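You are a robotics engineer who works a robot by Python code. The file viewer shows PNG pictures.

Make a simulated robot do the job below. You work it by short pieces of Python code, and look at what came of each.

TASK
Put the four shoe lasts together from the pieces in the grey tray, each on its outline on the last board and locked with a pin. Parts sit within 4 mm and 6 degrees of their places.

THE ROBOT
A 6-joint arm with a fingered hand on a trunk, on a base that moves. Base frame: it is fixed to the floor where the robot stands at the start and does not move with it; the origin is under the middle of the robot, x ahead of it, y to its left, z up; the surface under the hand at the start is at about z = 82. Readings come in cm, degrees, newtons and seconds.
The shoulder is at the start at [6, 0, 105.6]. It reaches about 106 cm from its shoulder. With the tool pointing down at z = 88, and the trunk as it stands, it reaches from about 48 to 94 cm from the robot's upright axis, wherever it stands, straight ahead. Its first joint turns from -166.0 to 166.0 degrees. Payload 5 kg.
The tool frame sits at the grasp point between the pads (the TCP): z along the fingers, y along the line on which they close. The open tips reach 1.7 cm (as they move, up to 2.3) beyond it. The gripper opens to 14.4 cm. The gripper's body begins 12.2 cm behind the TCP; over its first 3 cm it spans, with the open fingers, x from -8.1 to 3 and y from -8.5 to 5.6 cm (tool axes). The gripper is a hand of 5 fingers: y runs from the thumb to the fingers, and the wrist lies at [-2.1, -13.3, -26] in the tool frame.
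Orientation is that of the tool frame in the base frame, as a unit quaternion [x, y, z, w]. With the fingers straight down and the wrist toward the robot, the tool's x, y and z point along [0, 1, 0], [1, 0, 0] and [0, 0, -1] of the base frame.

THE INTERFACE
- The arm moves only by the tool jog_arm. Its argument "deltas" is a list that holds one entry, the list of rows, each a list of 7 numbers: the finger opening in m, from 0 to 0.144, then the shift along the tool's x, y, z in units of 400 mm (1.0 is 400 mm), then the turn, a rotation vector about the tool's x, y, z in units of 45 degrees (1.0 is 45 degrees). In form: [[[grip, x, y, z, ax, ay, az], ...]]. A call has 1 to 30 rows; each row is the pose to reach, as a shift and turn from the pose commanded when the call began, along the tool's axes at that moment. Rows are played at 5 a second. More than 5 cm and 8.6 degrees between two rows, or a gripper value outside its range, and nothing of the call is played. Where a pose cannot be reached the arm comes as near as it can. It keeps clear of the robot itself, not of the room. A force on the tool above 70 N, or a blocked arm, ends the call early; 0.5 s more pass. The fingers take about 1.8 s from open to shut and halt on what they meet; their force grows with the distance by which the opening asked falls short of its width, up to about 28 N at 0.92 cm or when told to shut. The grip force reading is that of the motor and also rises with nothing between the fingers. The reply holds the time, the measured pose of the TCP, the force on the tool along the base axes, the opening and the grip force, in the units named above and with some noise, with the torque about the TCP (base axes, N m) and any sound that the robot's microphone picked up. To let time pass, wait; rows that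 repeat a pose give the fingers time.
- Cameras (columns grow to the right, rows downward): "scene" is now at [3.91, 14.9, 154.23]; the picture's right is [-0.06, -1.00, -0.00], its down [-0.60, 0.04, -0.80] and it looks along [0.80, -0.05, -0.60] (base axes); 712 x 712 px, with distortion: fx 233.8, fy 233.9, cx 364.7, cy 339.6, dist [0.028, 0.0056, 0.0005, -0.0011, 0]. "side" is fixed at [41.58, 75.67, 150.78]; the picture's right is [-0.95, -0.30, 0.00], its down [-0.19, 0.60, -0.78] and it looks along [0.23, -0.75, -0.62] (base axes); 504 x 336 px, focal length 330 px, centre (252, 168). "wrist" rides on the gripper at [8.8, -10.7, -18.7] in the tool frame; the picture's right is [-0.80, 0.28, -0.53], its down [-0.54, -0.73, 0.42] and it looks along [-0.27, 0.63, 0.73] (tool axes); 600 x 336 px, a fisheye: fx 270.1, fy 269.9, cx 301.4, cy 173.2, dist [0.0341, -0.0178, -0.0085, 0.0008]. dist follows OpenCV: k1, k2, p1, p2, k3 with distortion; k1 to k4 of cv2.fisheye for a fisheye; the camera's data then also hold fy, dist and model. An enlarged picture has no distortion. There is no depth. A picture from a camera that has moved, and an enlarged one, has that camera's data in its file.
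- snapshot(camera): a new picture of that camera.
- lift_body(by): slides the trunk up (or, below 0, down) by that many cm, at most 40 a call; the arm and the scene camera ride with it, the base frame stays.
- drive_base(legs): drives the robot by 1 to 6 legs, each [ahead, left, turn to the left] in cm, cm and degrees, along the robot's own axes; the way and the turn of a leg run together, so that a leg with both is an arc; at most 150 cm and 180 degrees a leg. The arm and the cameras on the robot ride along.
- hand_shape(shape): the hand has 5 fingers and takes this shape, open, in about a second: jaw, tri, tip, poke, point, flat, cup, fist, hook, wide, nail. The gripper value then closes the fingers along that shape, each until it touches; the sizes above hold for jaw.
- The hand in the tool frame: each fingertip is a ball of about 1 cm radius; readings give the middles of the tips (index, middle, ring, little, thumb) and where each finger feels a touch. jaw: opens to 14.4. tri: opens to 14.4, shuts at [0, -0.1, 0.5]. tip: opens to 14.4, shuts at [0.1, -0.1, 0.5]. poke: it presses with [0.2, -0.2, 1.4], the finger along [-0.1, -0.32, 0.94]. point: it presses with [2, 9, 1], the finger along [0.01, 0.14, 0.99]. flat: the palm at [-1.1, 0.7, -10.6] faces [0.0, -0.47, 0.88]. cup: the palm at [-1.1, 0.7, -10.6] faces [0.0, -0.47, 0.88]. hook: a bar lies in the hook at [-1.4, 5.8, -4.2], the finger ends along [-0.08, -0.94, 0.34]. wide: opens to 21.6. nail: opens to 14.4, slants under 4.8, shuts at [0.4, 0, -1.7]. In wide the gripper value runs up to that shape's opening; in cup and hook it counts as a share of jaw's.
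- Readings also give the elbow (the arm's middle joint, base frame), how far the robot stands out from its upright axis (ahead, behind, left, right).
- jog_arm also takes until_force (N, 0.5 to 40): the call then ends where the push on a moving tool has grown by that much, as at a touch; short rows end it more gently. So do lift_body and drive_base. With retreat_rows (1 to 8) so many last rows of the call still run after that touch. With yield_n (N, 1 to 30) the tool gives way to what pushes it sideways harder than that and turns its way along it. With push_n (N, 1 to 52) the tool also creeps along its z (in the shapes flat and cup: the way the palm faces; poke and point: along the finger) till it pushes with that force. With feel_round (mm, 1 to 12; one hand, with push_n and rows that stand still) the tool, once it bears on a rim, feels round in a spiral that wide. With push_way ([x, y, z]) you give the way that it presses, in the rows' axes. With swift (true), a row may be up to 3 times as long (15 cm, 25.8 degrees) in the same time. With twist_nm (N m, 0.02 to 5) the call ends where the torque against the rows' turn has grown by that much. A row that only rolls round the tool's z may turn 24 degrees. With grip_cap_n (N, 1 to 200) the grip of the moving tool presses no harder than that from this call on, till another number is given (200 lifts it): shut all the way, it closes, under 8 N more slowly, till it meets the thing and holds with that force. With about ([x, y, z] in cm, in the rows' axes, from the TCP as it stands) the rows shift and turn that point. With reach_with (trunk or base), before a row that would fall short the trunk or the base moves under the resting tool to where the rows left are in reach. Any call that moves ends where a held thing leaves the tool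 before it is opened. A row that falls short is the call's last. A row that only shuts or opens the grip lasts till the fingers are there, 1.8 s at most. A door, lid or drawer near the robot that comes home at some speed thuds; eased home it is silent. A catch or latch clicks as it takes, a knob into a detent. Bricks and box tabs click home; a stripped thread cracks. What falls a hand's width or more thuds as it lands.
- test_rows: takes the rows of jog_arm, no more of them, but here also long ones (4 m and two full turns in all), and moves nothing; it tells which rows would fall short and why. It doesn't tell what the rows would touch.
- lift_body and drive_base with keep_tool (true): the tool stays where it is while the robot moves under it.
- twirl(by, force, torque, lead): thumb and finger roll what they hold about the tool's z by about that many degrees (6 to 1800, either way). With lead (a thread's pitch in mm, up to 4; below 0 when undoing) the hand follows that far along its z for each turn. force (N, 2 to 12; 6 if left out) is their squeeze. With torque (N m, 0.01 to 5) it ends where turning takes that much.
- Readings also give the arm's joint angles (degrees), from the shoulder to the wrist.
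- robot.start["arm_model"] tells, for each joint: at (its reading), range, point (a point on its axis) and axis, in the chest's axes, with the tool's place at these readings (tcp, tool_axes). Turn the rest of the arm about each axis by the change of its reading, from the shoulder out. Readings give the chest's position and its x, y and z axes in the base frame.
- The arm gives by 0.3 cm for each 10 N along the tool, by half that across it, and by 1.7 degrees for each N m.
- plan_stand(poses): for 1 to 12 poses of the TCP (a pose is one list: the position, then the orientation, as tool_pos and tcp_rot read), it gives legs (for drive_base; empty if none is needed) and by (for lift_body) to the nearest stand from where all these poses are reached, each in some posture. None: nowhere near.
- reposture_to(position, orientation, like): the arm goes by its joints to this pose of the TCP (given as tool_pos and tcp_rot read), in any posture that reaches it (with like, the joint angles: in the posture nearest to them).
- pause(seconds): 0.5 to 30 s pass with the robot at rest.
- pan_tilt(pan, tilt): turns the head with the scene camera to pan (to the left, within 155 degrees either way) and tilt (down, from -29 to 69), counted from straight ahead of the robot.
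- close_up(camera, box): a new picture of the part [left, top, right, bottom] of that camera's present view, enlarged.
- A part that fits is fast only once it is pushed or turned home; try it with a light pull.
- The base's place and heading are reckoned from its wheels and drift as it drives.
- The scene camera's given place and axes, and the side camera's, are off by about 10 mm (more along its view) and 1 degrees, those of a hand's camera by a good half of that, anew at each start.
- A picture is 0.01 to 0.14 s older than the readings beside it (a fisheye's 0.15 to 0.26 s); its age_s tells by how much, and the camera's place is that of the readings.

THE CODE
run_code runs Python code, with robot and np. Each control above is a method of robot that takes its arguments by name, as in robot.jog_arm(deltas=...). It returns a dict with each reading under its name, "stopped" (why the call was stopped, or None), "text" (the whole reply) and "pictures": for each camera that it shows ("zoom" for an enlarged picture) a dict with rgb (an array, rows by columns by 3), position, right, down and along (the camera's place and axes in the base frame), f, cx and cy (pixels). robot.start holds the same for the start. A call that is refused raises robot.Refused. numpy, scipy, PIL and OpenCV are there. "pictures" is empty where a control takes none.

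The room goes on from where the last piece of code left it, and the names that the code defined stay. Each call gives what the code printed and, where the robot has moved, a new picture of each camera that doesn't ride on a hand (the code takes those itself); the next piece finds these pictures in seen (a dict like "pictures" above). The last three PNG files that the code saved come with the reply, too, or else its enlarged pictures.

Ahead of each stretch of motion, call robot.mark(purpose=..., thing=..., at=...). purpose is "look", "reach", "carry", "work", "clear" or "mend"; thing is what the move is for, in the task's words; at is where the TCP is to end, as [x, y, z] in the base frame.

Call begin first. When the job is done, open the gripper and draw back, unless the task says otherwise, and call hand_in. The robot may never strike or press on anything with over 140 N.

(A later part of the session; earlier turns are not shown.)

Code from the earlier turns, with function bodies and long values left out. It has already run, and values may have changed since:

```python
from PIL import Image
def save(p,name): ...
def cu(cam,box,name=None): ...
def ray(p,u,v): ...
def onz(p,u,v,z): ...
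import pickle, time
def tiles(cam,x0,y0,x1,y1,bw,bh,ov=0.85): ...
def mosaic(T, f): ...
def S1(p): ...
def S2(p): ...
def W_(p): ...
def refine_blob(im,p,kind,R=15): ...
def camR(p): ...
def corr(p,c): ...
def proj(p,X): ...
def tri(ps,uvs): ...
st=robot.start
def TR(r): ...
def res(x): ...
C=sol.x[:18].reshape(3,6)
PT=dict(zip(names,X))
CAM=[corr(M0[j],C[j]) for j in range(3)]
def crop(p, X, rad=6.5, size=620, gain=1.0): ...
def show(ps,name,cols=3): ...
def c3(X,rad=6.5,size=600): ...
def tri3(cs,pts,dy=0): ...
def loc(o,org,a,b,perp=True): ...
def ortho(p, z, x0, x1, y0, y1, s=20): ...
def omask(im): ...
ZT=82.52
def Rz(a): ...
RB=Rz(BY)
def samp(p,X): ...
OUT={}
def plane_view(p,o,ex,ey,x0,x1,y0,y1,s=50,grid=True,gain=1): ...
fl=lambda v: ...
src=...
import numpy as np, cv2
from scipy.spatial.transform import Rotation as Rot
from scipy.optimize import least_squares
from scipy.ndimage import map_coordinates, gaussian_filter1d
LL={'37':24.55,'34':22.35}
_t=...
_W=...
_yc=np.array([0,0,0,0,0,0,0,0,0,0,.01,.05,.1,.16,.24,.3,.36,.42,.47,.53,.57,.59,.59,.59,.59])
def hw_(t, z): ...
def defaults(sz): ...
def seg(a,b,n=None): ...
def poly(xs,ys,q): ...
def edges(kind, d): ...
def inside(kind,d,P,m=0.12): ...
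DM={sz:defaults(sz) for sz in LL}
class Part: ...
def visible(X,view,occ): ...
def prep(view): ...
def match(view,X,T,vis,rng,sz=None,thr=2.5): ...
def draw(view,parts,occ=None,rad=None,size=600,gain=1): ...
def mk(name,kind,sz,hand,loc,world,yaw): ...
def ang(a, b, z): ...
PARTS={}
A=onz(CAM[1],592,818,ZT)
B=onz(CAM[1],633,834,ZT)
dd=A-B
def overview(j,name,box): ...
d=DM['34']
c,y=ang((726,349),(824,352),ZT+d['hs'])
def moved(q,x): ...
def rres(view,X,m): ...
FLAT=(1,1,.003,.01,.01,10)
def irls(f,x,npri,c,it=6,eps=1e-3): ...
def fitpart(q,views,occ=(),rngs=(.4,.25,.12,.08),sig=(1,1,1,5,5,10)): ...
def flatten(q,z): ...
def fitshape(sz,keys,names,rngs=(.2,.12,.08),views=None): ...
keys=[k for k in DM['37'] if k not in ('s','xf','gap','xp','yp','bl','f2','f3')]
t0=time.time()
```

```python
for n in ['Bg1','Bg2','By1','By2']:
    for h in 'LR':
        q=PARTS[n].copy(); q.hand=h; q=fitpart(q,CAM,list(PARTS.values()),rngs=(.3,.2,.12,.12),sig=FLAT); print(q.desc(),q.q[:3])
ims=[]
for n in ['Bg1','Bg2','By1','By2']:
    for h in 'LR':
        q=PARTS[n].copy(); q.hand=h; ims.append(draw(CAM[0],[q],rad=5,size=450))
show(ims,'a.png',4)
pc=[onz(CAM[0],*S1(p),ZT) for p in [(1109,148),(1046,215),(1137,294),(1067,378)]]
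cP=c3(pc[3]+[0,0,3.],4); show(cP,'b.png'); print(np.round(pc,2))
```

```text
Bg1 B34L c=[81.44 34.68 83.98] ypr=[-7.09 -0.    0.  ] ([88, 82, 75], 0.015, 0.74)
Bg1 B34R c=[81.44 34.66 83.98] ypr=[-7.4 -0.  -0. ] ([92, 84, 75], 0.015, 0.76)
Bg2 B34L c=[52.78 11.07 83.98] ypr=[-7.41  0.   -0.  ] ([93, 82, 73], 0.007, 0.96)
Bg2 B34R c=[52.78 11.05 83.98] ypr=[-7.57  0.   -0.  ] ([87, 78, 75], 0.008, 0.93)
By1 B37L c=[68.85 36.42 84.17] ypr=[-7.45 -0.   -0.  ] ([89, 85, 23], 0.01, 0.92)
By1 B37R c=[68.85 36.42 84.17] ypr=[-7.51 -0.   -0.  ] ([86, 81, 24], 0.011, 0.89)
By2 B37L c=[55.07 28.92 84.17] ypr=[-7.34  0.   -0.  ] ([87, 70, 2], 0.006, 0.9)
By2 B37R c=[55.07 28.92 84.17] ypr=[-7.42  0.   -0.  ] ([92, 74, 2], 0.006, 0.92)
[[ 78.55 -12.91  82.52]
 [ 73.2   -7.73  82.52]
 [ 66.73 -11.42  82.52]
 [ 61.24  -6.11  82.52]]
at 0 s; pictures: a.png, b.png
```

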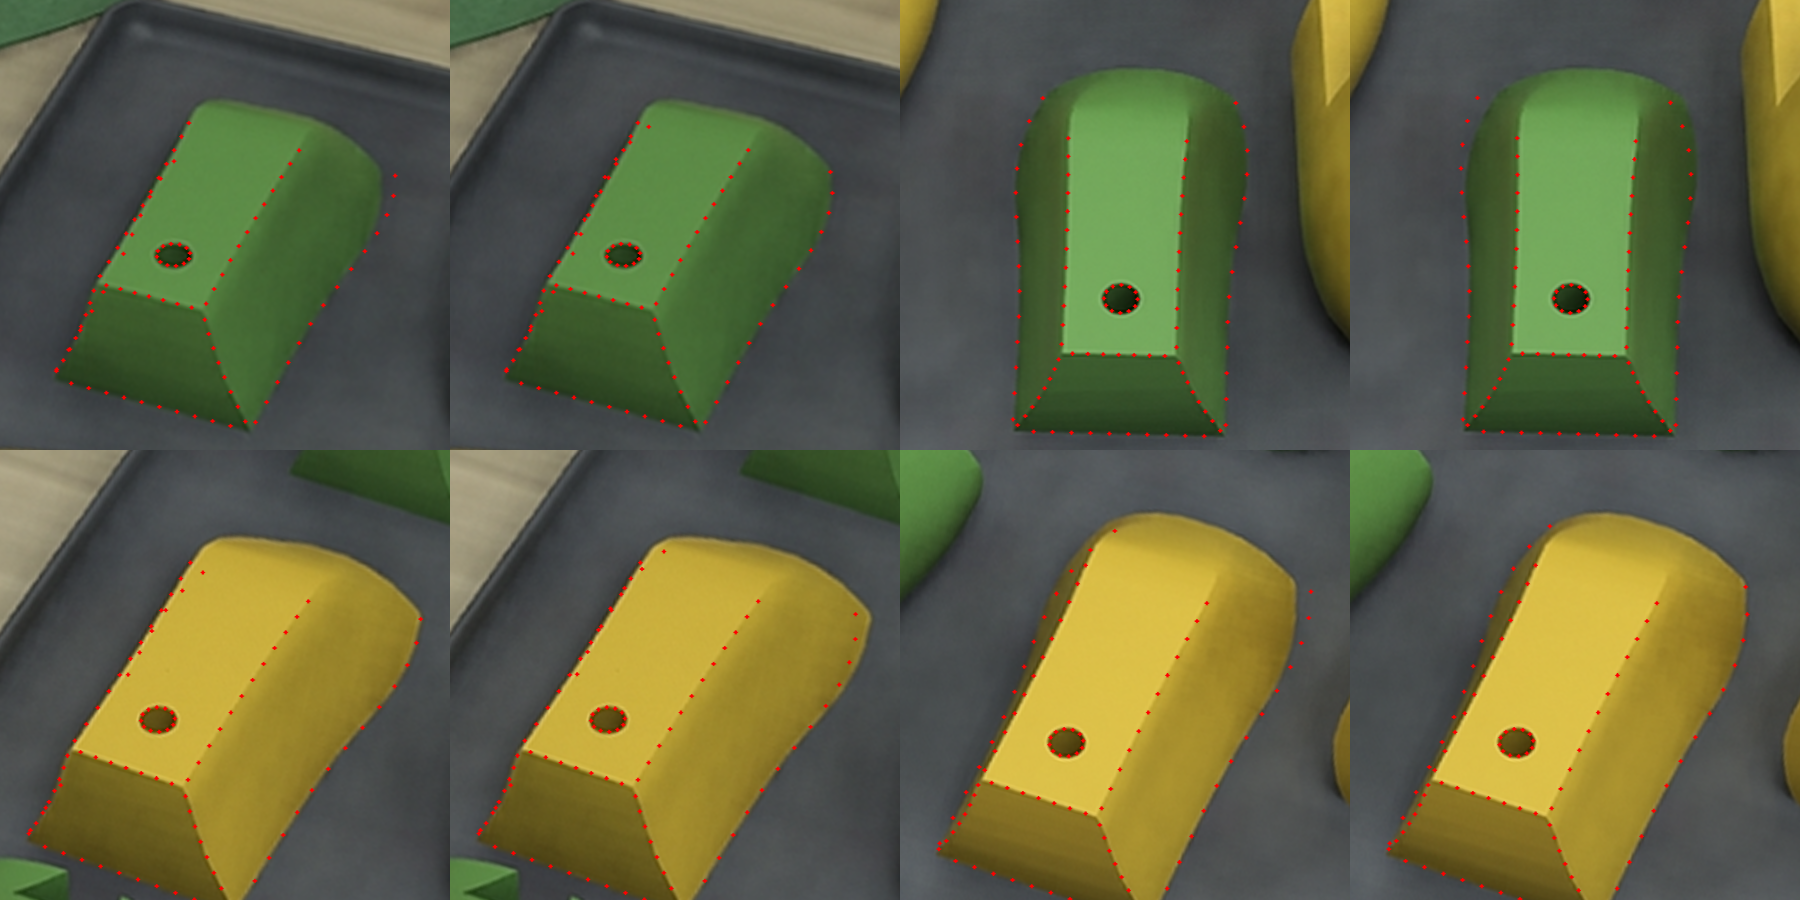

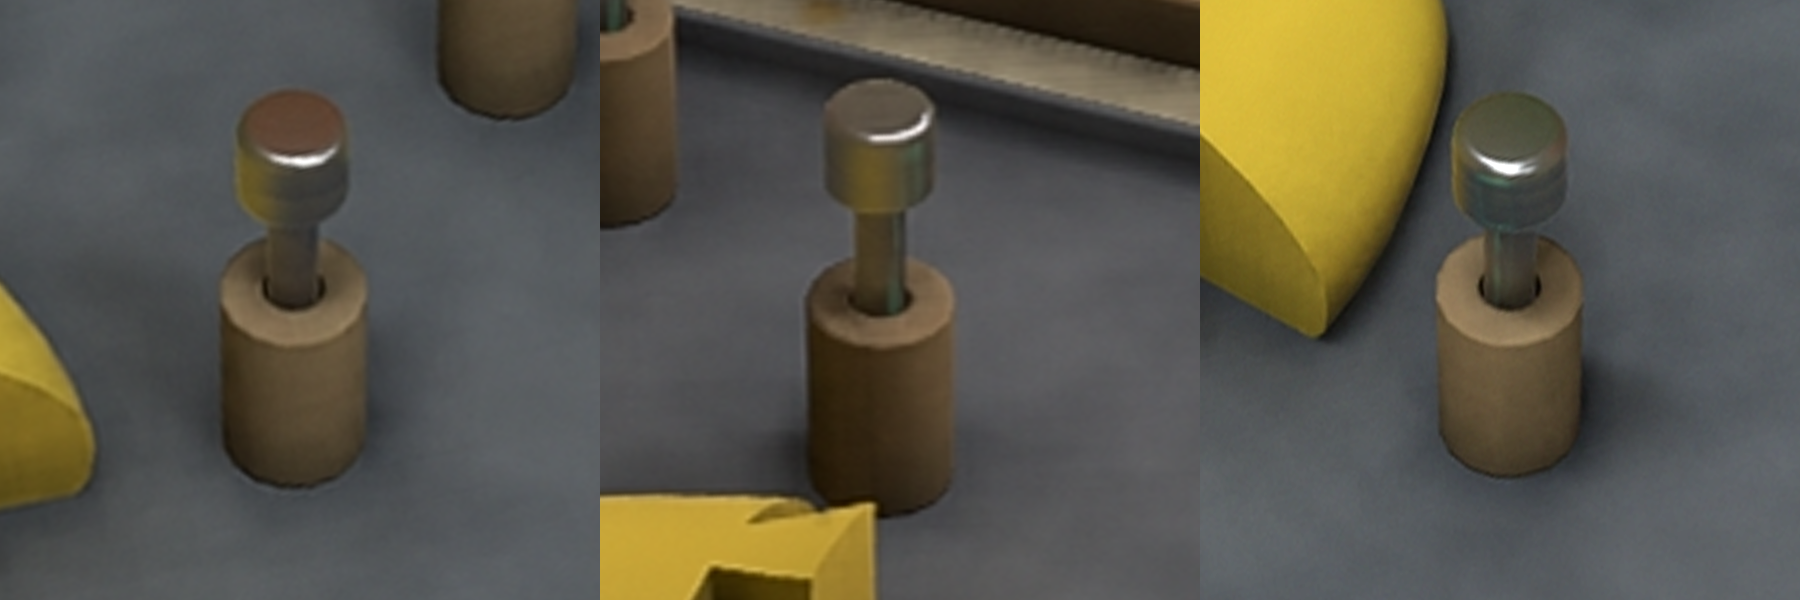

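```python
PARTS['By1'].hand='L'; PARTS['By2'].hand='R'
for sz in ['37','34']: fitshape(sz,keys,[n for n,q in PARTS.items() if q.sz==sz],rngs=(.15,.08))
for n in ['Bg1','Bg2','By1','By2']:
    for h in 'LR':
        q=PARTS[n].copy(); q.hand=h; q=fitpart(q,CAM,list(PARTS.values()),rngs=(.3,.2,.2),sig=FLAT); print(q.desc(),q.q[:3])
oP=tri3(cP,dict(top=[(293,125),(880,110),(1511,129)],hol=[(294,291),(881,301),(1509,288)],bot=[(294,436),(880,470),(1509,425)],under=[(293,185),(880,180),(1509,188)]))
print({k:np.round(v,2) for k,v in oP.items()})
PINS=[]
for a,b,c in [((1121,73),(739,301),(1167,703)),((1055,138),(795,368),(1051,686)),((1151,216),(928,350),(1050,785)),((1079,296),(995,421),(900,776))]:
    PINS.append(tri(CAM,[S1(a),b,W_(c)]))
print(np.round(PINS,2))
for n,q in PARTS.items():
    if q.kind=='M': print(n,((PT['p'+n]-q.p)@q.R*q.mir).round(2),DM[q.sz]['xf'])
def topmap(parts,x0=38,x1=90,y0=-64,y1=48,s=16):
    xs=x1-(np.arange(int((x1-x0)*s))+.5)/s; ys=y1-(np.arange(int((y1-y0)*s))+.5)/s
    im=np.full((len(xs),len(ys),3),70,np.uint8)
    for q in parts:
        c=q.w(q.cen()); ii=np.where(abs(xs-c[0])<8)[0]; jj=np.where(abs(ys-c[1])<8)[0]
        Xg,Yg=np.meshgrid(xs[ii],ys[jj],indexing='ij'); z0=q.p[2]+(DM[q.sz]['hs'] if q.kind=='B' else 0)
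        for z in np.arange(.1,8,.4):
            m=q.ins(np.stack([Xg,Yg,np.full_like(Xg,z0+z)],-1),0); sub=im[ii[0]:ii[-1]+1,jj[0]:jj[-1]+1]
            sub[m]=np.array([60,160,60] if q.sz=='34' else [190,160,30])*(.6+z/14)
        cv2.putText(im,'%s %s'%(q.name,q.hand),(int((y1-c[1])*s)-35,int((x1-c[0])*s)),0,.6,(255,255,255),2)
    for p in PINS: cv2.circle(im,(int((y1-p[1])*s),int((x1-p[0])*s)),s,(200,200,200),-1)
    for x in range(40,91,10): cv2.putText(im,str(x),(0,int((x1-x)*s)+5),0,.5,(255,255,0),1)
    for y in range(-60,48,10): cv2.putText(im,str(y),(int((y1-y)*s)-8,len(xs)-3),0,.5,(255,255,0),1)
    return im
SLOT={k:OUT[k]['o']+RB@[OUT[k]['x0']+.02,0,0] for k in OUT}
GOAL={n:Part(n,q.kind,q.sz,q.hand,SLOT[q.sz+q.hand],RB) for n,q in PARTS.items()}
Image.fromarray(topmap(list(PARTS.values())+[g for g in GOAL.values()])).save('a.png')
```

```text
37 med 0.008824696288894526 {'hs': (np.float64(4.36), np.float64(4.36)), 'ht': (np.float64(7.82), np.float64(7.82)), 'tn': (np.float64(0.56), np.float64(0.56)), 'tw': (np.float64(1.07), np.float64(1.07)), 'tl': (np.float64(1.59), np.float64(1.59)), 'to': (np.float64(0.51), np.float64(0.51)), 'ws': (np.float64(2.55), np.float64(2.55)), 'xc': (np.float64(3.29), np.float64(3.29)), 'wc': (np.float64(1.34), np.float64(1.34)), 'xh': (np.float64(1.69), np.float64(1.69)), 'rh': (np.float64(0.36), np.float64(0.36)), 'lm': (np.float64(10.01), np.float64(10.01)), 'sn': (np.float64(0.6), np.float64(0.6)), 'sw': (np.float64(1.09), np.float64(1.09)), 'sl': (np.float64(1.58), np.float64(1.58)), 'fo': (np.float64(0.98), np.float64(0.98)), 'xs': (np.float64(6.95), np.float64(6.95)), 'wss': (np.float64(2.29), np.float64(2.28)), 'ys': (np.float64(0.21), np.float64(0.22)), 'hss': (np.float64(5.39), np.float64(5.39)), 'w0': (np.float64(2.7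), np.float64(2.7)), 'w1': (np.float64(3.04), np.float64(3.04)), 'w2': (np.float64(3.07), np.float64(3.07)), 'w3': (np.float64(2.9), np.float64(2.9)), 'fy': (np.float64(0.41), np.float64(0.42)), 'f0': (np.float64(3.71), np.float64(3.71)), 'f1': (np.float64(3.94), np.float64(3.94)), 'fh': (np.float64(3.67), np.float64(3.67)), 'fr': (np.float64(0.68), np.float64(0.69)), 'm1': (np.float64(2.65), np.float64(2.65)), 'm2': (np.float64(2.84), np.float64(2.84)), 'm3': (np.float64(2.84), np.float64(2.83)), 'mc': (np.float64(0.04), np.float64(0.04)), 'b1': (np.float64(1.33), np.float64(1.33)), 'b2': (np.float64(1.44), np.float64(1.44)), 'bc': (np.float64(-0.0), np.float64(0.01)), 'k1': (np.float64(1.82), np.float64(1.81)), 'bh': (np.float64(1.56), np.float64(1.56)), 'c1': (np.float64(1.27), np.float64(1.27)), 'c2': (np.float64(1.17), np.float64(1.19)), 'cl': (np.float64(3.82), np.float64(3.79)), 'fq': (np.float64(0.27), np.float64(0.27)), 'fr2': (np.float64(-0.01), np.float64(-0.01))} z 82.52933573371293
34 med 0.00883915268598064 {'hs': (np.float64(4.0), np.float64(4.0)), 'ht': (np.float64(7.18), np.float64(7.18)), 'tn': (np.float64(0.57), np.float64(0.57)), 'tw': (np.float64(1.06), np.float64(1.06)), 'tl': (np.float64(1.58), np.float64(1.58)), 'to': (np.float64(0.52), np.float64(0.52)), 'ws': (np.float64(2.33), np.float64(2.33)), 'xc': (np.float64(3.01), np.float64(3.02)), 'wc': (np.float64(1.22), np.float64(1.23)), 'xh': (np.float64(1.55), np.float64(1.55)), 'rh': (np.float64(0.36), np.float64(0.36)), 'lm': (np.float64(9.18), np.float64(9.18)), 'sn': (np.float64(0.6), np.float64(0.6)), 'sw': (np.float64(1.09), np.float64(1.09)), 'sl': (np.float64(1.57), np.float64(1.57)), 'fo': (np.float64(0.97), np.float64(0.98)), 'xs': (np.float64(6.37), np.float64(6.37)), 'wss': (np.float64(2.09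), np.float64(2.09)), 'ys': (np.float64(0.2), np.float64(0.2)), 'hss': (np.float64(4.93), np.float64(4.93)), 'w0': (np.float64(2.47), np.float64(2.46)), 'w1': (np.float64(2.77), np.float64(2.77)), 'w2': (np.float64(2.81), np.float64(2.81)), 'w3': (np.float64(2.65), np.float64(2.65)), 'fy': (np.float64(0.39), np.float64(0.39)), 'f0': (np.float64(3.4), np.float64(3.39)), 'f1': (np.float64(3.6), np.float64(3.6)), 'fh': (np.float64(3.34), np.float64(3.33)), 'fr': (np.float64(0.68), np.float64(0.69)), 'm1': (np.float64(2.43), np.float64(2.43)), 'm2': (np.float64(2.59), np.float64(2.6)), 'm3': (np.float64(2.6), np.float64(2.6)), 'mc': (np.float64(0.04), np.float64(0.04)), 'b1': (np.float64(1.22), np.float64(1.22)), 'b2': (np.float64(1.31), np.float64(1.31)), 'bc': (np.float64(0.01), np.float64(0.01)), 'k1': (np.float64(1.66), np.float64(1.66)), 'bh': (np.float64(1.43), np.float64(1.43)), 'c1': (np.float64(1.17), np.float64(1.17)), 'c2': (np.float64(1.07), np.float64(1.08)), 'cl': (np.float64(3.52), np.float64(3.5)), 'fq': (np.float64(0.22), np.float64(0.22)), 'fr2': (np.float64(-0.01), np.float64(-0.01))} z 82.52166034756745
Bg1 B34L c=[81.45 34.68 83.98] ypr=[-7.03 -0.    0.  ] ([91, 85, 75], 0.016, 0.73)
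Bg1 B34R c=[81.45 34.66 83.98] ypr=[-7.4 -0.  -0. ] ([94, 85, 75], 0.016, 0.76)
Bg2 B34L c=[52.78 11.06 83.98] ypr=[-7.41  0.   -0.  ] ([93, 83, 74], 0.007, 0.95)
Bg2 B34R c=[52.78 11.05 83.98] ypr=[-7.64  0.   -0.  ] ([88, 80, 75], 0.009, 0.91)
By1 B37L c=[68.84 36.43 84.17] ypr=[-7.39 -0.    0.  ] ([91, 85, 23], 0.01, 0.91)
By1 B37R c=[68.84 36.41 84.17] ypr=[-7.61 -0.   -0.  ] ([90, 82, 23], 0.012, 0.88)
By2 B37L c=[55.07 28.93 84.17] ypr=[-7.21  0.   -0.  ] ([95, 72, 2], 0.007, 0.83)
By2 B37R c=[55.06 28.91 84.17] ypr=[-7.49  0.   -0.  ] ([97, 74, 2], 0.007, 0.9)
{'top': array([61.53, -6.11, 88.64]), 'top_e': np.float64(2.18), 'hol': array([61.5 , -6.11, 85.46]), 'hol_e': np.float64(1.65), 'bot': array([61.5 , -6.13, 82.49]), 'bot_e': np.float64(3.19), 'under': array([61.52, -6.1 , 87.5 ]), 'under_e': np.float64(1.36)}
[[ 78.58 -12.84  88.54]
 [ 73.31  -7.59  88.55]
 [ 66.82 -11.35  88.55]
 [ 61.52  -6.1   88.54]]
My2 [12.89 -0.2   4.74] 8.08
My1 [12.84 -0.19  4.78] 8.08
Mg1 [11.77 -0.21  4.34] 7.3559266802444
Mg2 [11.81 -0.24  4.29] 7.3559266802444
at 0 s; pictures: a.png
```

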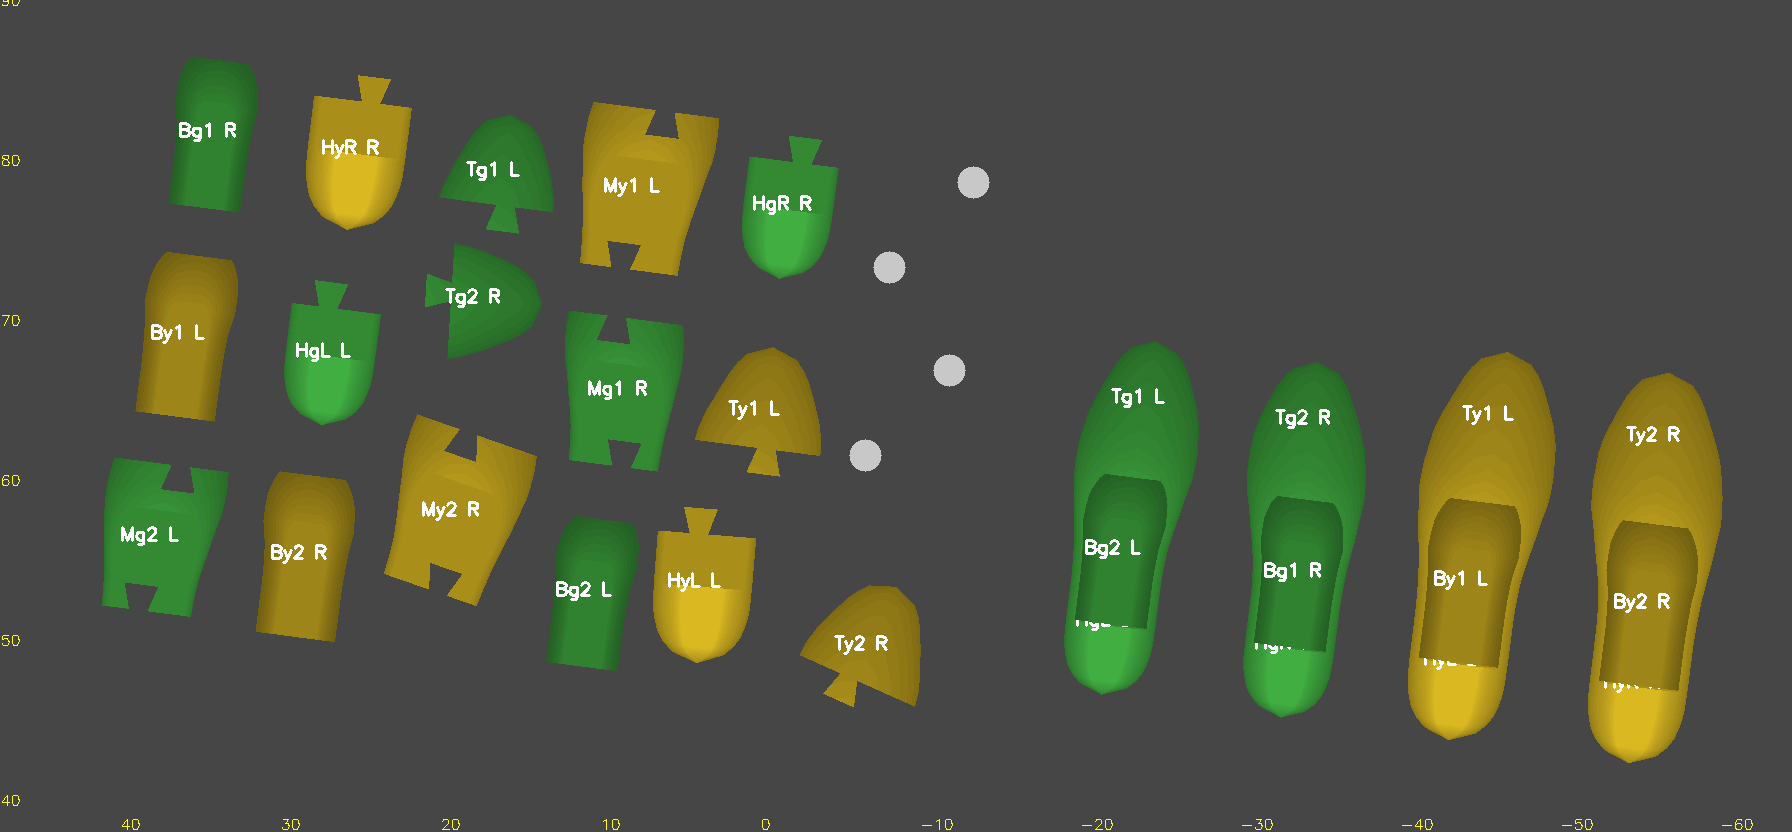

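```python
a=corr(cu('scene',[230,220,420,330],'a.png'),C[0]); b=corr(cu('side',[0,0,270,180],'b.png'),C[1])
def toolR(yaw): 
    c,s=np.cos(np.radians(yaw)),np.sin(np.radians(yaw)); return np.array([[-c,-s,0],[-s,c,0],[0,0,-1.]])
def yawof(q): return Rot.from_matrix(q.R).as_euler('ZYX',degrees=True)[0]
def pose(p,R): return [float(v) for v in p]+[float(v) for v in Rot.from_matrix(R).as_quat()]
for n,q in PARTS.items():
    g=GOAL[n]
    ps=[pose(k.w(k.cen())+[0,0,dz],toolR(yawof(k))) for k in (q,g) for dz in (0,14)]
    r=robot.plan_stand(poses=ps); print(n,r['text'][:200])
```

```text
HyL legs: [[7.5, -7.5, 0.0]]
by: 10.0
HyR legs: [[7.5, -7.5, 0.0]]
by: 10.0
HgL legs: [[7.5, 0.0, 0.0]]
by: 0.0
HgR legs: [[7.5, -7.5, 0.0]]
by: 10.0
My2 legs: [[0.0, -30.0, 0.0]]
by: 10.0
My1 legs: [[7.5, -15.0, 0.0]]
by: 10.0
Mg1 legs: [[7.5, -7.5, 0.0]]
by: 0.0
Mg2 legs: [[7.5, 0.0, 0.0]]
by: 0.0
Ty2 legs: [[0.0, -52.5, 0.0]]
by: 0.0
Ty1 legs: [[0.0, -30.0, 0.0]]
by: 10.0
Tg1 legs: [[7.5, -7.5, 0.0]]
by: 10.0
Tg2 legs: [[7.5, -15.0, 0.0]]
by: 10.0
Bg1 legs: [[7.5, 0.0, 0.0]]
by: 10.0
By1 legs: [[7.5, -7.5, 0.0]]
by: 10.0
By2 legs: [[7.5, -15.0, 0.0]]
by: 10.0
Bg2 legs: [[7.5, 0.0, 0.0]]
by: 0.0
at 0 s; pictures: scene, side, a.png, b.png
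```

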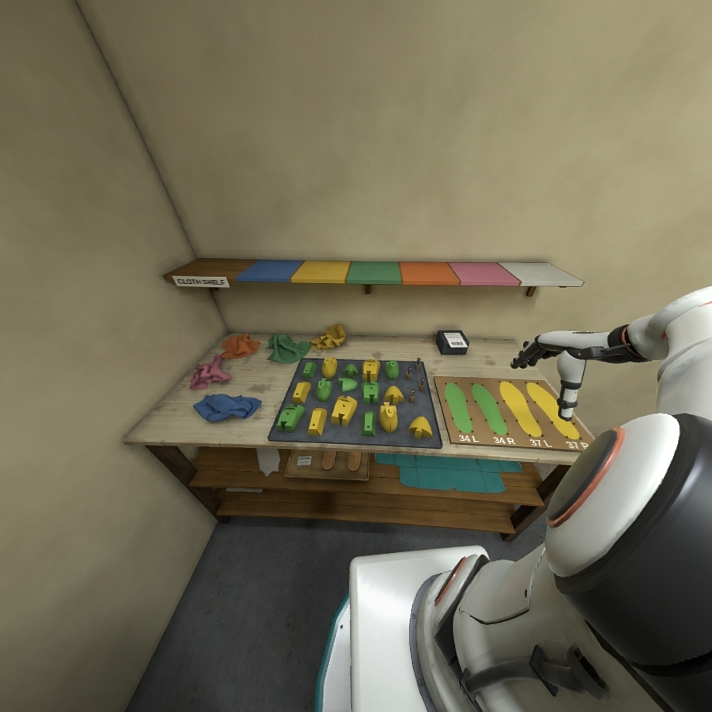

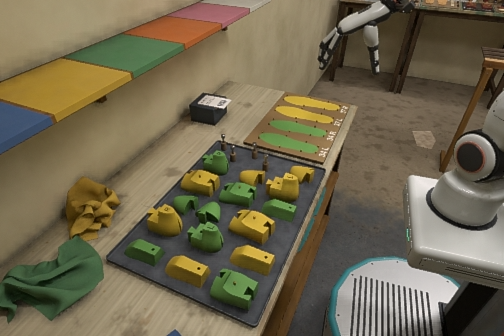

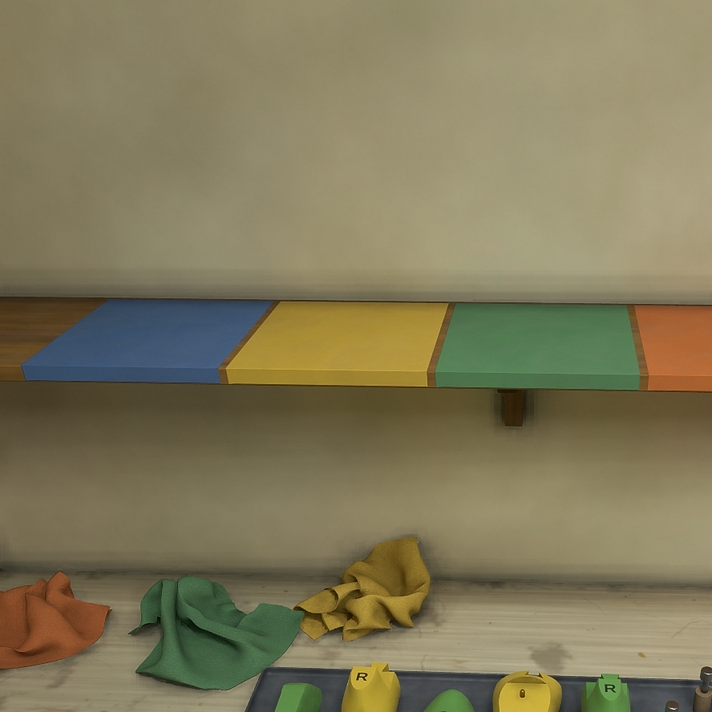

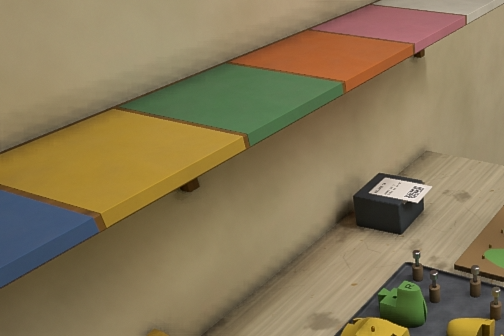

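```python
for pa,pb in [((226,384),(106,227)),((428,387),(245,149)),((640,390),(342,95)),((449,304),(121,110))]: print('shelf',tri([a,b],[pa,pb]).round(1))
AM=robot.start['arm_model']; JI=[0,1,3,4,5,6]
q_at=np.array(AM['at'])[JI]; JP=np.array(AM['point'])[JI]; JA=np.array(AM['axis'])[JI]; JA/=np.linalg.norm(JA,axis=1)[:,None]; JR=np.array(AM['range'])[JI]
TC0=np.array(AM['tcp']); TR0=np.array(AM['tool_axes']).T
def rod(a,t):
    K=np.array([[0,-a[2],a[1]],[a[2],0,-a[0]],[-a[1],a[0],0]]); return np.eye(3)+np.sin(t)*K+(1-np.cos(t))*K@K
def fk(q):
    R=np.eye(3);p=np.zeros(3);pts=[];ax=[]
    for i in range(6):
        pts.append(R@JP[i]+p); ax.append(R@JA[i]); Ri=rod(JA[i],np.radians(q[i]-q_at[i])); p=p+R@(JP[i]-Ri@JP[i]); R=R@Ri
    return R@TC0+p,R@TR0,np.array(pts),np.array(ax)
def ik(p,R,q0,it=60,lim=True):
    q=np.array(q0,float)
    for _ in range(it):
        pp,RR,pts,ax=fk(q); e=np.r_[p-pp,30*Rot.from_matrix(R@RR.T).as_rotvec()]
        if np.abs(e).max()<.005: break
        J=np.r_[np.cross(ax,pp-pts).T,30*ax.T]; dq=np.degrees(J.T@np.linalg.solve(J@J.T+np.eye(6)*1.,e)); dq*=min(1,15/np.abs(dq).max()); q=q+dq
        if lim: q=np.clip(q,JR[:,0],JR[:,1])
    return q,np.linalg.norm(e),np.linalg.svd(np.r_[np.cross(ax,pp-pts).T,30*ax.T])[1][-1]
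CH0=np.array(st['chest position'])
print(fk(q_at)[2].round(1))
def iksweep(p,yaw,ch=CH0):
    q=q_at.copy(); pa=TC0; 
    for u in np.linspace(0,1,12)[1:]:
        q,e,sv=ik(pa+(p-ch-pa)*u,toolR(-90+(yaw+90)*u),q,lim=False)
    return q,e,sv
for opt,dy in [('opt1',0),('opt2',-180)]:
    print(opt)
    for n in ['HyL','HyR','Bg1','Mg2','HgR','Ty2']:
        k=PARTS[n]; q,e,sv=iksweep(k.w(k.cen()),yawof(k)+dy); print(' ',n,q.round(0),round(e,2),round(sv,1))
    for n in ['HgL','Tg1','HyR','Ty2']:
        k=GOAL[n]; q,e,sv=iksweep(k.w(k.cen()),yawof(k)+dy); print('  goal',n,q.round(0),round(e,2),round(sv,1))
```

```text
shelf [ 89.3  37.  120.3]
shelf [ 87.1  17.  120.1]
shelf [ 84.6  -3.6 120. ]
shelf [106.7  14.4 121.9]
[[  6.    0.  -17.1]
 [  6.    0.    0. ]
 [  4.9   1.6  35.6]
 [ 12.7  -9.7  36.7]
 [ 28.2 -32.1  30.9]
 [ 32.4 -32.1  25.3]]
opt1
  HyL [  11.   22.  111.   24.   71. -143.] 0.0 12.4
  HyR [  -9.   71.   26.   11.   89. -107.] 0.0 2.6
  Bg1 [-16.  76.  20.  12.  83. -99.] 1.9 1.2
  Mg2 [ -26.   32.   97.   39.   47. -106.] 0.0 8.7
  HgR [  12.   60.   47.    9.   95. -132.] 0.0 5.9
  Ty2 [  26.   17.  121.   31.   64. -142.] 0.0 12.4
  goal HgL [  38.   32.   95.    5.   92. -162.] 0.0 11.3
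  goal Tg1 [  32.   54.   60.    1.  103. -155.] 0.0 7.5
  goal HyR [  59.   71.   25.  -29.  140. -191.] 2.71 0.2
  goal Ty2 [  51.   77.   17.  -14.  128. -171.] 10.89 1.7
opt2
  HyL [-21.  22. 111. -59.  82. 111.] 0.0 12.0
  HyR [-28.  74.  21. -70. 125.  82.] 6.29 0.8
  Bg1 [-33.  79.  15. -67. 125.  87.] 10.38 1.8
  Mg2 [-46.  58.  52. -65. 125. 102.] 0.01 5.3
  HgR [-10.  57.  53. -67. 101.  84.] 0.0 6.1
  Ty2 [ -8.  21. 115. -56.  82. 118.] 0.0 12.3
  goal HgL [ 10.  16. 119. -65.  64. 102.] 0.0 11.5
  goal Tg1 [ 10.  36.  90. -63.  71.  92.] 0.0 10.1
  goal HyR [ 45.  32.  93. -60.  47.  73.] 0.01 8.4
  goal Ty2 [ 37.  54.  58. -57.  64.  63.] 0.0 7.0
at 0 s; pictures: none, as the robot has not moved
```

```python
a=corr(cu('scene',[250,430,560,660],'a.png'),C[0]); b=corr(cu('side',[250,130,504,336],'b.png'),C[1])
for p in [(10,682),(1290,738)]: X=onz(CAM[0],*S1(p),82.2); print('table edge',X.round(1),(RB.T@X).round(1))
def leanR(yaw,lean): return Rz(yaw)@Rot.from_euler('y',-lean,degrees=True).as_matrix()@toolR(0)
print(leanR(0,20).round(2))
def best(ch,hd,p,R):
    Rc=Rz(hd); pl=Rc.T@(p-ch); Rl=Rc.T@R; w=pl+Rl@[-2.1,-13.3,-26]
    q0=[-np.degrees(np.arctan2(w[1],w[0]-6)),45,75,10,85,-130]
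    return ik(pl,Rl,q0,lim=False)
for base in [(0,-15,0),(4,-15,-7.3),(4,-20,-7.3),(4,-12,-7.3)]:
    ch=np.array([base[0],base[1],105.55]); print(base)
    for n,q in PARTS.items():
        s=''
        for lean in (0,10,20):
            rr=[best(ch,base[2],k.w(k.cen()),leanR(yawof(k),lean)) for k in (q,GOAL[n])]
            s+=' | '+' '.join('e%3.0f j5%4.0f j6%5.0f%s'%(r[0][2],r[0][4],r[0][5],'!' if r[1]>.1 else ' ') for r in rr)
        if n in ('HyR','Bg1','By1','By2','Ty2','My2','Tg1','Mg2','HyL'): print(' ',n,s)
```

```text
table edge [48.3 45.6 82.2] [42.2 51.4 82.2]
table edge [ 41.2 -11.3  82.2] [42.3 -6.  82.2]
[[-0.94  0.    0.34]
 [ 0.    1.    0.  ]
 [-0.34  0.   -0.94]]
(0, -15, 0)
  HyL  | e113 j5  59 j6 -129  e 89 j5  98 j6 -168  | e121 j5  48 j6 -137  e 97 j5  90 j6 -175  | e129 j5  39 j6 -152  e104 j5  84 j6 -185 
  HyR  | e 15 j5  84 j6  -93! e 68 j5 113 j6 -177  | e 29 j5  68 j6  -95  e 78 j5 103 j6 -182  | e 53 j5  47 j6 -100  e 86 j5  96 j6 -191 
  My2  | e103 j5  39 j6  -99  e 45 j5 122 j6 -174  | e109 j5  26 j6 -104  e 60 j5 108 j6 -177  | e115 j5  12 j6 -120  e 71 j5  98 j6 -185 
  Mg2  | e 77 j5  45 j6  -85  e 96 j5  81 j6 -147  | e 86 j5  31 j6  -85  e105 j5  71 j6 -156  | e 93 j5  17 j6  -84  e114 j5  63 j6 -168 
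  Ty2  | e129 j5  50 j6 -130  e 15 j5 136 j6 -172! | e136 j5  39 j6 -141  e 34 j5 118 j6 -173  | e143 j5  31 j6 -160  e 53 j5 102 j6 -179 
  Tg1  | e 31 j5  81 j6 -103  e 80 j5  86 j6 -145  | e 54 j5  60 j6 -108  e 91 j5  74 j6 -152  | e 69 j5  43 j6 -116  e101 j5  64 j6 -164 
  Bg1  | e 15 j5  75 j6  -85! e 92 j5  93 j6 -157  | e 15 j5  68 j6  -86! e101 j5  83 j6 -165  | e 18 j5  58 j6  -86  e110 j5  76 j6 -175 
  By1  | e 43 j5  63 j6  -85  e 77 j5 105 j6 -165  | e 59 j5  46 j6  -87  e 87 j5  95 j6 -171  | e 70 j5  30 j6  -88  e 95 j5  87 j6 -180 
  By2  | e 93 j5  44 j6  -99  e 54 j5 122 j6 -176  | e101 j5  30 j6 -104  e 66 j5 109 j6 -179  | e108 j5  17 j6 -117  e 76 j5 101 j6 -186 
(4, -15, -7.3)
  HyL  | e120 j5  57 j6 -129  e 96 j5  96 j6 -170  | e128 j5  46 j6 -138  e104 j5  89 j6 -178  | e135 j5  37 j6 -153  e110 j5  84 j6 -189 
  HyR  | e 22 j5  81 j6  -93  e 77 j5 109 j6 -179  | e 50 j5  58 j6  -97  e 85 j5 101 j6 -185  | e 65 j5  40 j6 -102  e 92 j5  96 j6 -194 
  My2  | e109 j5  36 j6 -100  e 59 j5 115 j6 -175  | e115 j5  22 j6 -105  e 70 j5 104 j6 -180  | e121 j5   9 j6 -128  e 79 j5  96 j6 -188 
  Mg2  | e 84 j5  41 j6  -85  e105 j5  78 j6 -149  | e 91 j5  27 j6  -83  e113 j5  69 j6 -158  | e 98 j5  13 j6  -80  e122 j5  62 j6 -171 
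  Ty2  | e136 j5  48 j6 -132  e 32 j5 128 j6 -174  | e143 j5  38 j6 -142  e 52 j5 109 j6 -175  | e150 j5  30 j6 -161  e 65 j5  98 j6 -182 
  Tg1  | e 52 j5  71 j6 -104  e 90 j5  82 j6 -147  | e 67 j5  54 j6 -110  e100 j5  71 j6 -155  | e 79 j5  39 j6 -119  e109 j5  63 j6 -167 
  Bg1  | e 15 j5  76 j6  -84! e101 j5  90 j6 -159  | e 16 j5  68 j6  -85! e109 j5  82 j6 -167  | e 45 j5  44 j6  -88  e116 j5  76 j6 -178 
  By1  | e 57 j5  56 j6  -85  e 86 j5 102 j6 -167  | e 69 j5  41 j6  -87  e 95 j5  93 j6 -174  | e 78 j5  25 j6  -88  e102 j5  87 j6 -184 
  By2  | e100 j5  40 j6  -99  e 66 j5 117 j6 -177  | e107 j5  26 j6 -104  e 75 j5 107 j6 -182  | e113 j5  13 j6 -120  e 84 j5  99 j6 -189 
(4, -20, -7.3)
  HyL  | e118 j5  53 j6 -124  e104 j5  91 j6 -167  | e126 j5  42 j6 -132  e111 j5  84 j6 -175  | e133 j5  31 j6 -149  e118 j5  79 j6 -187 
  HyR  | e 15 j5  81 j6  -88! e 87 j5 103 j6 -175  | e 39 j5  61 j6  -90  e 95 j5  95 j6 -182  | e 57 j5  41 j6  -94  e101 j5  90 j6 -192 
  My2  | e105 j5  33 j6  -92  e 71 j5 107 j6 -171  | e110 j5  20 j6  -93  e 81 j5  97 j6 -177  | e115 j5   6 j6 -104  e 89 j5  90 j6 -186 
  Mg2  | e 75 j5  42 j6  -77  e108 j5  74 j6 -145  | e 83 j5  28 j6  -73  e117 j5  64 j6 -155  | e 89 j5  15 j6  -61  e125 j5  57 j6 -168 
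  Ty2  | e136 j5  43 j6 -127  e 52 j5 114 j6 -167  | e143 j5  33 j6 -137  e 66 j5 101 j6 -172  | e149 j5  23 j6 -160  e 77 j5  91 j6 -180 
  Tg1  | e 45 j5  71 j6  -99  e 94 j5  78 j6 -143  | e 62 j5  53 j6 -104  e104 j5  67 j6 -151  | e 75 j5  37 j6 -111  e113 j5  58 j6 -164 
  Bg1  | e 15 j5  73 j6  -80! e106 j5  86 j6 -155  | e 15 j5  65 j6  -80! e114 j5  78 j6 -164  | e 24 j5  52 j6  -79  e122 j5  71 j6 -175 
  By1  | e 44 j5  60 j6  -79  e 94 j5  96 j6 -163  | e 58 j5  43 j6  -79  e102 j5  88 j6 -171  | e 69 j5  28 j6  -76  e110 j5  82 j6 -181 
  By2  | e 93 j5  39 j6  -92  e 77 j5 109 j6 -173  | e100 j5  25 j6  -93  e 86 j5 100 j6 -179  | e106 j5  11 j6 -100  e 94 j5  93 j6 -187 
(4, -12, -7.3)
  HyL  | e120 j5  59 j6 -132  e 91 j5  99 j6 -172  | e128 j5  49 j6 -141  e 99 j5  92 j6 -180  | e136 j5  40 j6 -156  e106 j5  87 j6 -190 
  HyR  | e 33 j5  78 j6  -97  e 70 j5 114 j6 -181  | e 55 j5  57 j6 -101  e 78 j5 105 j6 -187  | e 69 j5  41 j6 -106  e 86 j5  99 j6 -195 
  My2  | e112 j5  37 j6 -104  e 50 j5 122 j6 -178  | e118 j5  24 j6 -111  e 62 j5 109 j6 -181  | e124 j5  12 j6 -135  e 72 j5 100 j6 -189 
  Mg2  | e 89 j5  41 j6  -89  e102 j5  81 j6 -151  | e 96 j5  27 j6  -90  e111 j5  72 j6 -160  | e102 j5  13 j6  -93  e119 j5  65 j6 -173 
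  Ty2  | e135 j5  51 j6 -135  e 18 j5 137 j6 -178! | e142 j5  42 j6 -145  e 41 j5 117 j6 -177  | e150 j5  34 j6 -163  e 57 j5 103 j6 -183 
  Tg1  | e 55 j5  71 j6 -108  e 88 j5  85 j6 -149  | e 70 j5  55 j6 -113  e 98 j5  74 j6 -157  | e 82 j5  40 j6 -123  e107 j5  66 j6 -168 
  Bg1  | e 15 j5  79 j6  -87! e 97 j5  93 j6 -161  | e 30 j5  63 j6  -89  e105 j5  85 j6 -169  | e 52 j5  42 j6  -93  e113 j5  79 j6 -180 
  By1  | e 63 j5  55 j6  -89  e 81 j5 106 j6 -169  | e 74 j5  40 j6  -91  e 90 j5  97 j6 -176  | e 83 j5  25 j6  -95  e 97 j5  90 j6 -185 
  By2  | e103 j5  41 j6 -103  e 57 j5 123 j6 -180  | e110 j5  28 j6 -109  e 68 j5 111 j6 -184  | e117 j5  15 j6 -129  e 77 j5 103 j6 -191
at 0 s; pictures: a.png, b.png
```

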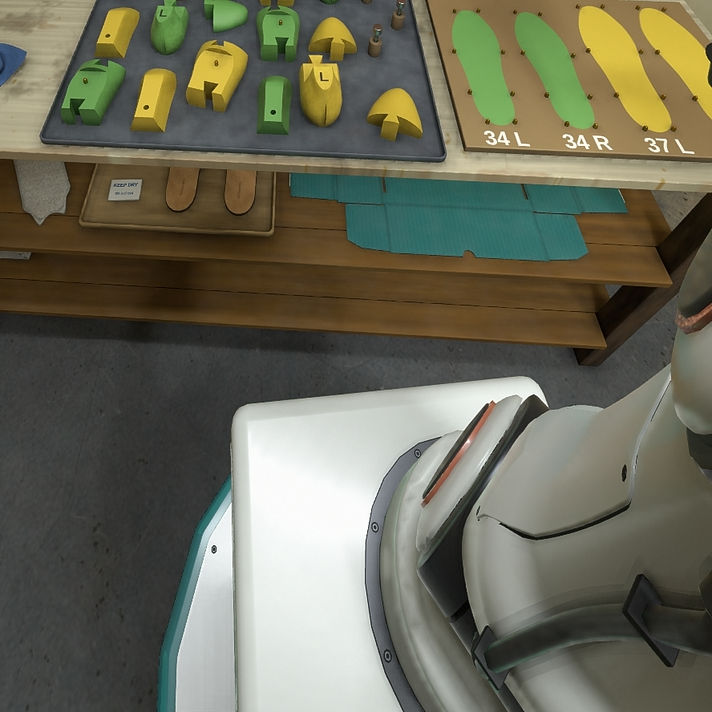

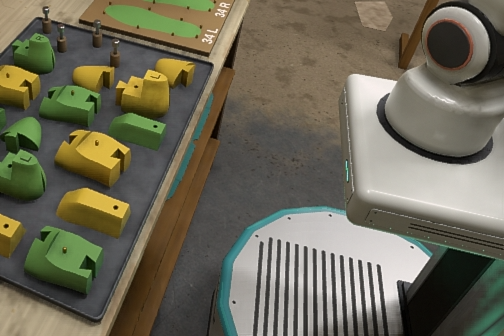

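```python
def gpt(q):
    d=DM[q.sz]; s=d['s']
    return {'H':np.array([2.7*s,0,6.2*s+1]),'M':np.array([12.4*s,.08,3.4]),'T':np.array([d['xf']+d['lm']+1.8,.47,2.5]),'B':np.array([9.0*s,0,d['hs']+2.7])}[q.kind]*q.mir
def marg(q,e): return min((q[2]-15)/2,172-abs(q[5]),abs(q[4])-10,147-q[2],-50 if e>.1 else 99)
def evalstand(u,v,h,hd=-7.3,verbose=False):
    ch=RB@[u,v,0]+[0,0,105.55+h]; worst=99
    for n,q in PARTS.items():
        opts={'H':[(-90,0)],'M':[(0,0),(-8,0),(0,10)],'T':[(0,0),(-8,0),(0,8),(-8,8)],'B':[(0,0),(-8,0),(0,10),(0,20)]}[q.kind]; bm=-99
        for dy,ln in opts:
            m=99;info=[]
            for k in (q,GOAL[n]):
                for dz in (0,8):
                    r=best(ch,hd,k.w(gpt(k))+[0,0,dz],leanR(yawof(k)+dy,ln)); m=min(m,marg(r[0],r[1])); 
                    if dz==0: info.append(r[0].round(0))
            if m>bm: bm=m;bo=(dy,ln,info)
            if m>12: break
        if verbose: print(n,round(bm),bo)
        worst=min(worst,bm)
    return worst
t0=time.time()
for u in (5,7):
    for h in (0,6,11):
        print(u,h,[round(evalstand(u,v,h)) for v in (-10,-13,-16,-19)])
print(time.time()-t0)
evalstand(7,-16,6,verbose=True)
```

```text
5 0 [-5, -6, -4, -50]
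5 6 [-2, -4, -8, -50]
5 11 [-3, -4, -13, -20]
7 0 [-6, -4, -5, -4]
7 6 [-6, -7, -10, -8]
7 11 [-6, -7, -8, -20]
26.776214122772217
HyL 8 (-90, 0, [array([-45.,   4., 139., 113., -29., -64.]), array([  42.,    3.,  139.,   64.,   29., -113.])])
HyR 22 (-90, 0, [array([-46.,  52.,  63., -52.,  51.,  56.]), array([  54.,   14.,  125.,   52.,   39., -115.])])
HgL -8 (-90, 0, [array([-54.,  40.,  87., -61.,  48.,  76.]), array([   2.,  -10.,  154.,  132.,    2., -135.])])
HgR -3 (-90, 0, [array([-25.,  29., 104., -57.,  22.,  64.]), array([  26.,   -5.,  150.,   80.,   18., -110.])])
My2 5 (-8, 0, [array([ -37.,   27.,  113.,   65.,   23., -102.]), array([  43.,   50.,   72.,   -1.,   99., -166.])])
My1 12 (-8, 0, [array([ -18.,   50.,   73.,   31.,   57., -108.]), array([  35.,   40.,   91.,    9.,   86., -160.])])
Mg1 13 (0, 0, [array([ -21.,   36.,   99.,   40.,   52., -122.]), array([  25.,   33.,  102.,   13.,   80., -159.])])
Mg2 21 (0, 0, [array([-50.,  44.,  85.,  40.,  36., -87.]), array([  14.,   29.,  109.,   23.,   71., -151.])])
Ty2 5 (-8, 0, [array([  -5.,   11.,  142.,   69.,   37., -141.]), array([  39.,   61.,   53.,   -2.,  106., -162.])])
Ty1 17 (-8, 0, [array([ -12.,   32.,  108.,   45.,   49., -127.]), array([  32.,   50.,   74.,    8.,   91., -155.])])
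Tg1 19 (0, 0, [array([ -24.,   61.,   55.,   24.,   65., -105.]), array([  13.,   38.,   95.,   20.,   75., -148.])])
Tg2 17 (0, 0, [array([-44.,  40.,  94., -64.,  32.,  78.]), array([  22.,   42.,   87.,   12.,   84., -155.])])
Bg1 -10 (0, 20, [array([-40.,  66.,  47.,  22.,  38., -87.]), array([  32.,   18.,  122.,   31.,   69., -182.])])
By1 11 (-8, 0, [array([-43.,  56.,  64.,  28.,  42., -77.]), array([  37.,   32.,   97.,    7.,   88., -161.])])
By2 3 (-8, 0, [array([-46.,  34., 104.,  56.,  27., -98.]), array([  45.,   43.,   78.,   -2.,  101., -168.])])
Bg2 21 (0, 0, [array([ -27.,   23.,  122.,   56.,   41., -130.]), array([  15.,   21.,  115.,   21.,   73., -151.])])
at 0 s; pictures: none, as the robot has not moved
```

```python
def evalstand(u,v,h,hd=-7.3,verbose=False,names=None):
    ch=RB@[u,v,0]+[0,0,105.55+h]; out={}
    for n,q in PARTS.items():
        if names and n not in names: continue
        opts={'H':[(0,0),(-10,0),(0,12)],'M':[(0,0),(-8,0),(0,10)],'T':[(0,0),(-8,0),(0,8),(-8,8)],'B':[(0,0),(-8,0),(0,10),(0,20),(-8,15)]}[q.kind]; bm=-99
        for dy,ln in opts:
            m=99;info=[]
            for k in (q,GOAL[n]):
                for dz in (0,6):
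                    r=best(ch,hd,k.w(gpt(k))+[0,0,dz],leanR(yawof(k)+dy,ln)); m=min(m,marg(r[0],r[1])); 
                    if dz==0: info.append(r[0].round(0))
            if m>bm: bm=m;bo=(dy,ln,info)
            if m>10: break
        if verbose: print(n,round(bm),bo)
        out[n]=bm
    return out
for u in (4,7):
    for h in (-12,-6,0):
        for v in (-8,-12,-16,-20):
            o=evalstand(u,v,h,names=['HyR','Bg1','By1','By2','Ty2','My2','Tg1']); print(u,h,v,{k:round(x) for k,x in o.items()})
```

```text
4 -12 -8 {'HyR': -20, 'My2': -32, 'Ty2': -50, 'Tg1': 10, 'Bg1': 8, 'By1': 2, 'By2': -11}
4 -12 -12 {'HyR': -23, 'My2': -10, 'Ty2': -50, 'Tg1': 12, 'Bg1': 0, 'By1': 7, 'By2': -7}
4 -12 -16 {'HyR': -50, 'My2': 1, 'Ty2': 6, 'Tg1': 12, 'Bg1': -50, 'By1': 11, 'By2': -3}
4 -12 -20 {'HyR': -50, 'My2': 7, 'Ty2': 11, 'Tg1': 11, 'Bg1': -50, 'By1': 10, 'By2': 3}
4 -6 -8 {'HyR': -10, 'My2': -16, 'Ty2': -50, 'Tg1': 15, 'Bg1': 6, 'By1': 5, 'By2': -9}
4 -6 -12 {'HyR': -5, 'My2': -1, 'Ty2': 3, 'Tg1': 11, 'Bg1': 8, 'By1': 9, 'By2': -5}
4 -6 -16 {'HyR': -15, 'My2': 4, 'Ty2': 8, 'Tg1': 12, 'Bg1': -50, 'By1': 13, 'By2': 1}
4 -6 -20 {'HyR': -50, 'My2': 9, 'Ty2': 12, 'Tg1': 12, 'Bg1': -50, 'By1': 7, 'By2': 6}
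4 0 -8 {'HyR': -6, 'My2': -4, 'Ty2': -50, 'Tg1': 18, 'Bg1': 3, 'By1': 7, 'By2': -7}
4 0 -12 {'HyR': -2, 'My2': 2, 'Ty2': 5, 'Tg1': 15, 'Bg1': 6, 'By1': 10, 'By2': -1}
4 0 -16 {'HyR': 2, 'My2': 6, 'Ty2': 9, 'Tg1': 10, 'Bg1': -3, 'By1': 14, 'By2': 4}
4 0 -20 {'HyR': -11, 'My2': 10, 'Ty2': 12, 'Tg1': 11, 'Bg1': -50, 'By1': 12, 'By2': 7}
7 -12 -8 {'HyR': -20, 'My2': -24, 'Ty2': -50, 'Tg1': 18, 'Bg1': 5, 'By1': 0, 'By2': -14}
7 -12 -12 {'HyR': -12, 'My2': -7, 'Ty2': -1, 'Tg1': 15, 'Bg1': 9, 'By1': 5, 'By2': -9}
7 -12 -16 {'HyR': -21, 'My2': 0, 'Ty2': 5, 'Tg1': 10, 'Bg1': 1, 'By1': 10, 'By2': -5}
7 -12 -20 {'HyR': -50, 'My2': 5, 'Ty2': 9, 'Tg1': 10, 'Bg1': -50, 'By1': 9, 'By2': 1}
7 -6 -8 {'HyR': -12, 'My2': -9, 'Ty2': -4, 'Tg1': 21, 'Bg1': 6, 'By1': 3, 'By2': -12}
7 -6 -12 {'HyR': -7, 'My2': -2, 'Ty2': 2, 'Tg1': 19, 'Bg1': 7, 'By1': 7, 'By2': -6}
7 -6 -16 {'HyR': -2, 'My2': 3, 'Ty2': 6, 'Tg1': 15, 'Bg1': 7, 'By1': 11, 'By2': 0}
7 -6 -20 {'HyR': -14, 'My2': 7, 'Ty2': 10, 'Tg1': 15, 'Bg1': -50, 'By1': 14, 'By2': 4}
7 0 -8 {'HyR': -8, 'My2': -4, 'Ty2': -1, 'Tg1': 20, 'Bg1': 11, 'By1': 5, 'By2': -7}
7 0 -12 {'HyR': -4, 'My2': 1, 'Ty2': 3, 'Tg1': 21, 'Bg1': 3, 'By1': 8, 'By2': -2}
7 0 -16 {'HyR': 0, 'My2': 5, 'Ty2': 6, 'Tg1': 18, 'Bg1': 6, 'By1': 12, 'By2': 2}
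7 0 -20 {'HyR': 3, 'My2': 8, 'Ty2': 7, 'Tg1': 14, 'Bg1': -2, 'By1': 15, 'By2': 6}
at 0 s; pictures: none, as the robot has not moved
```

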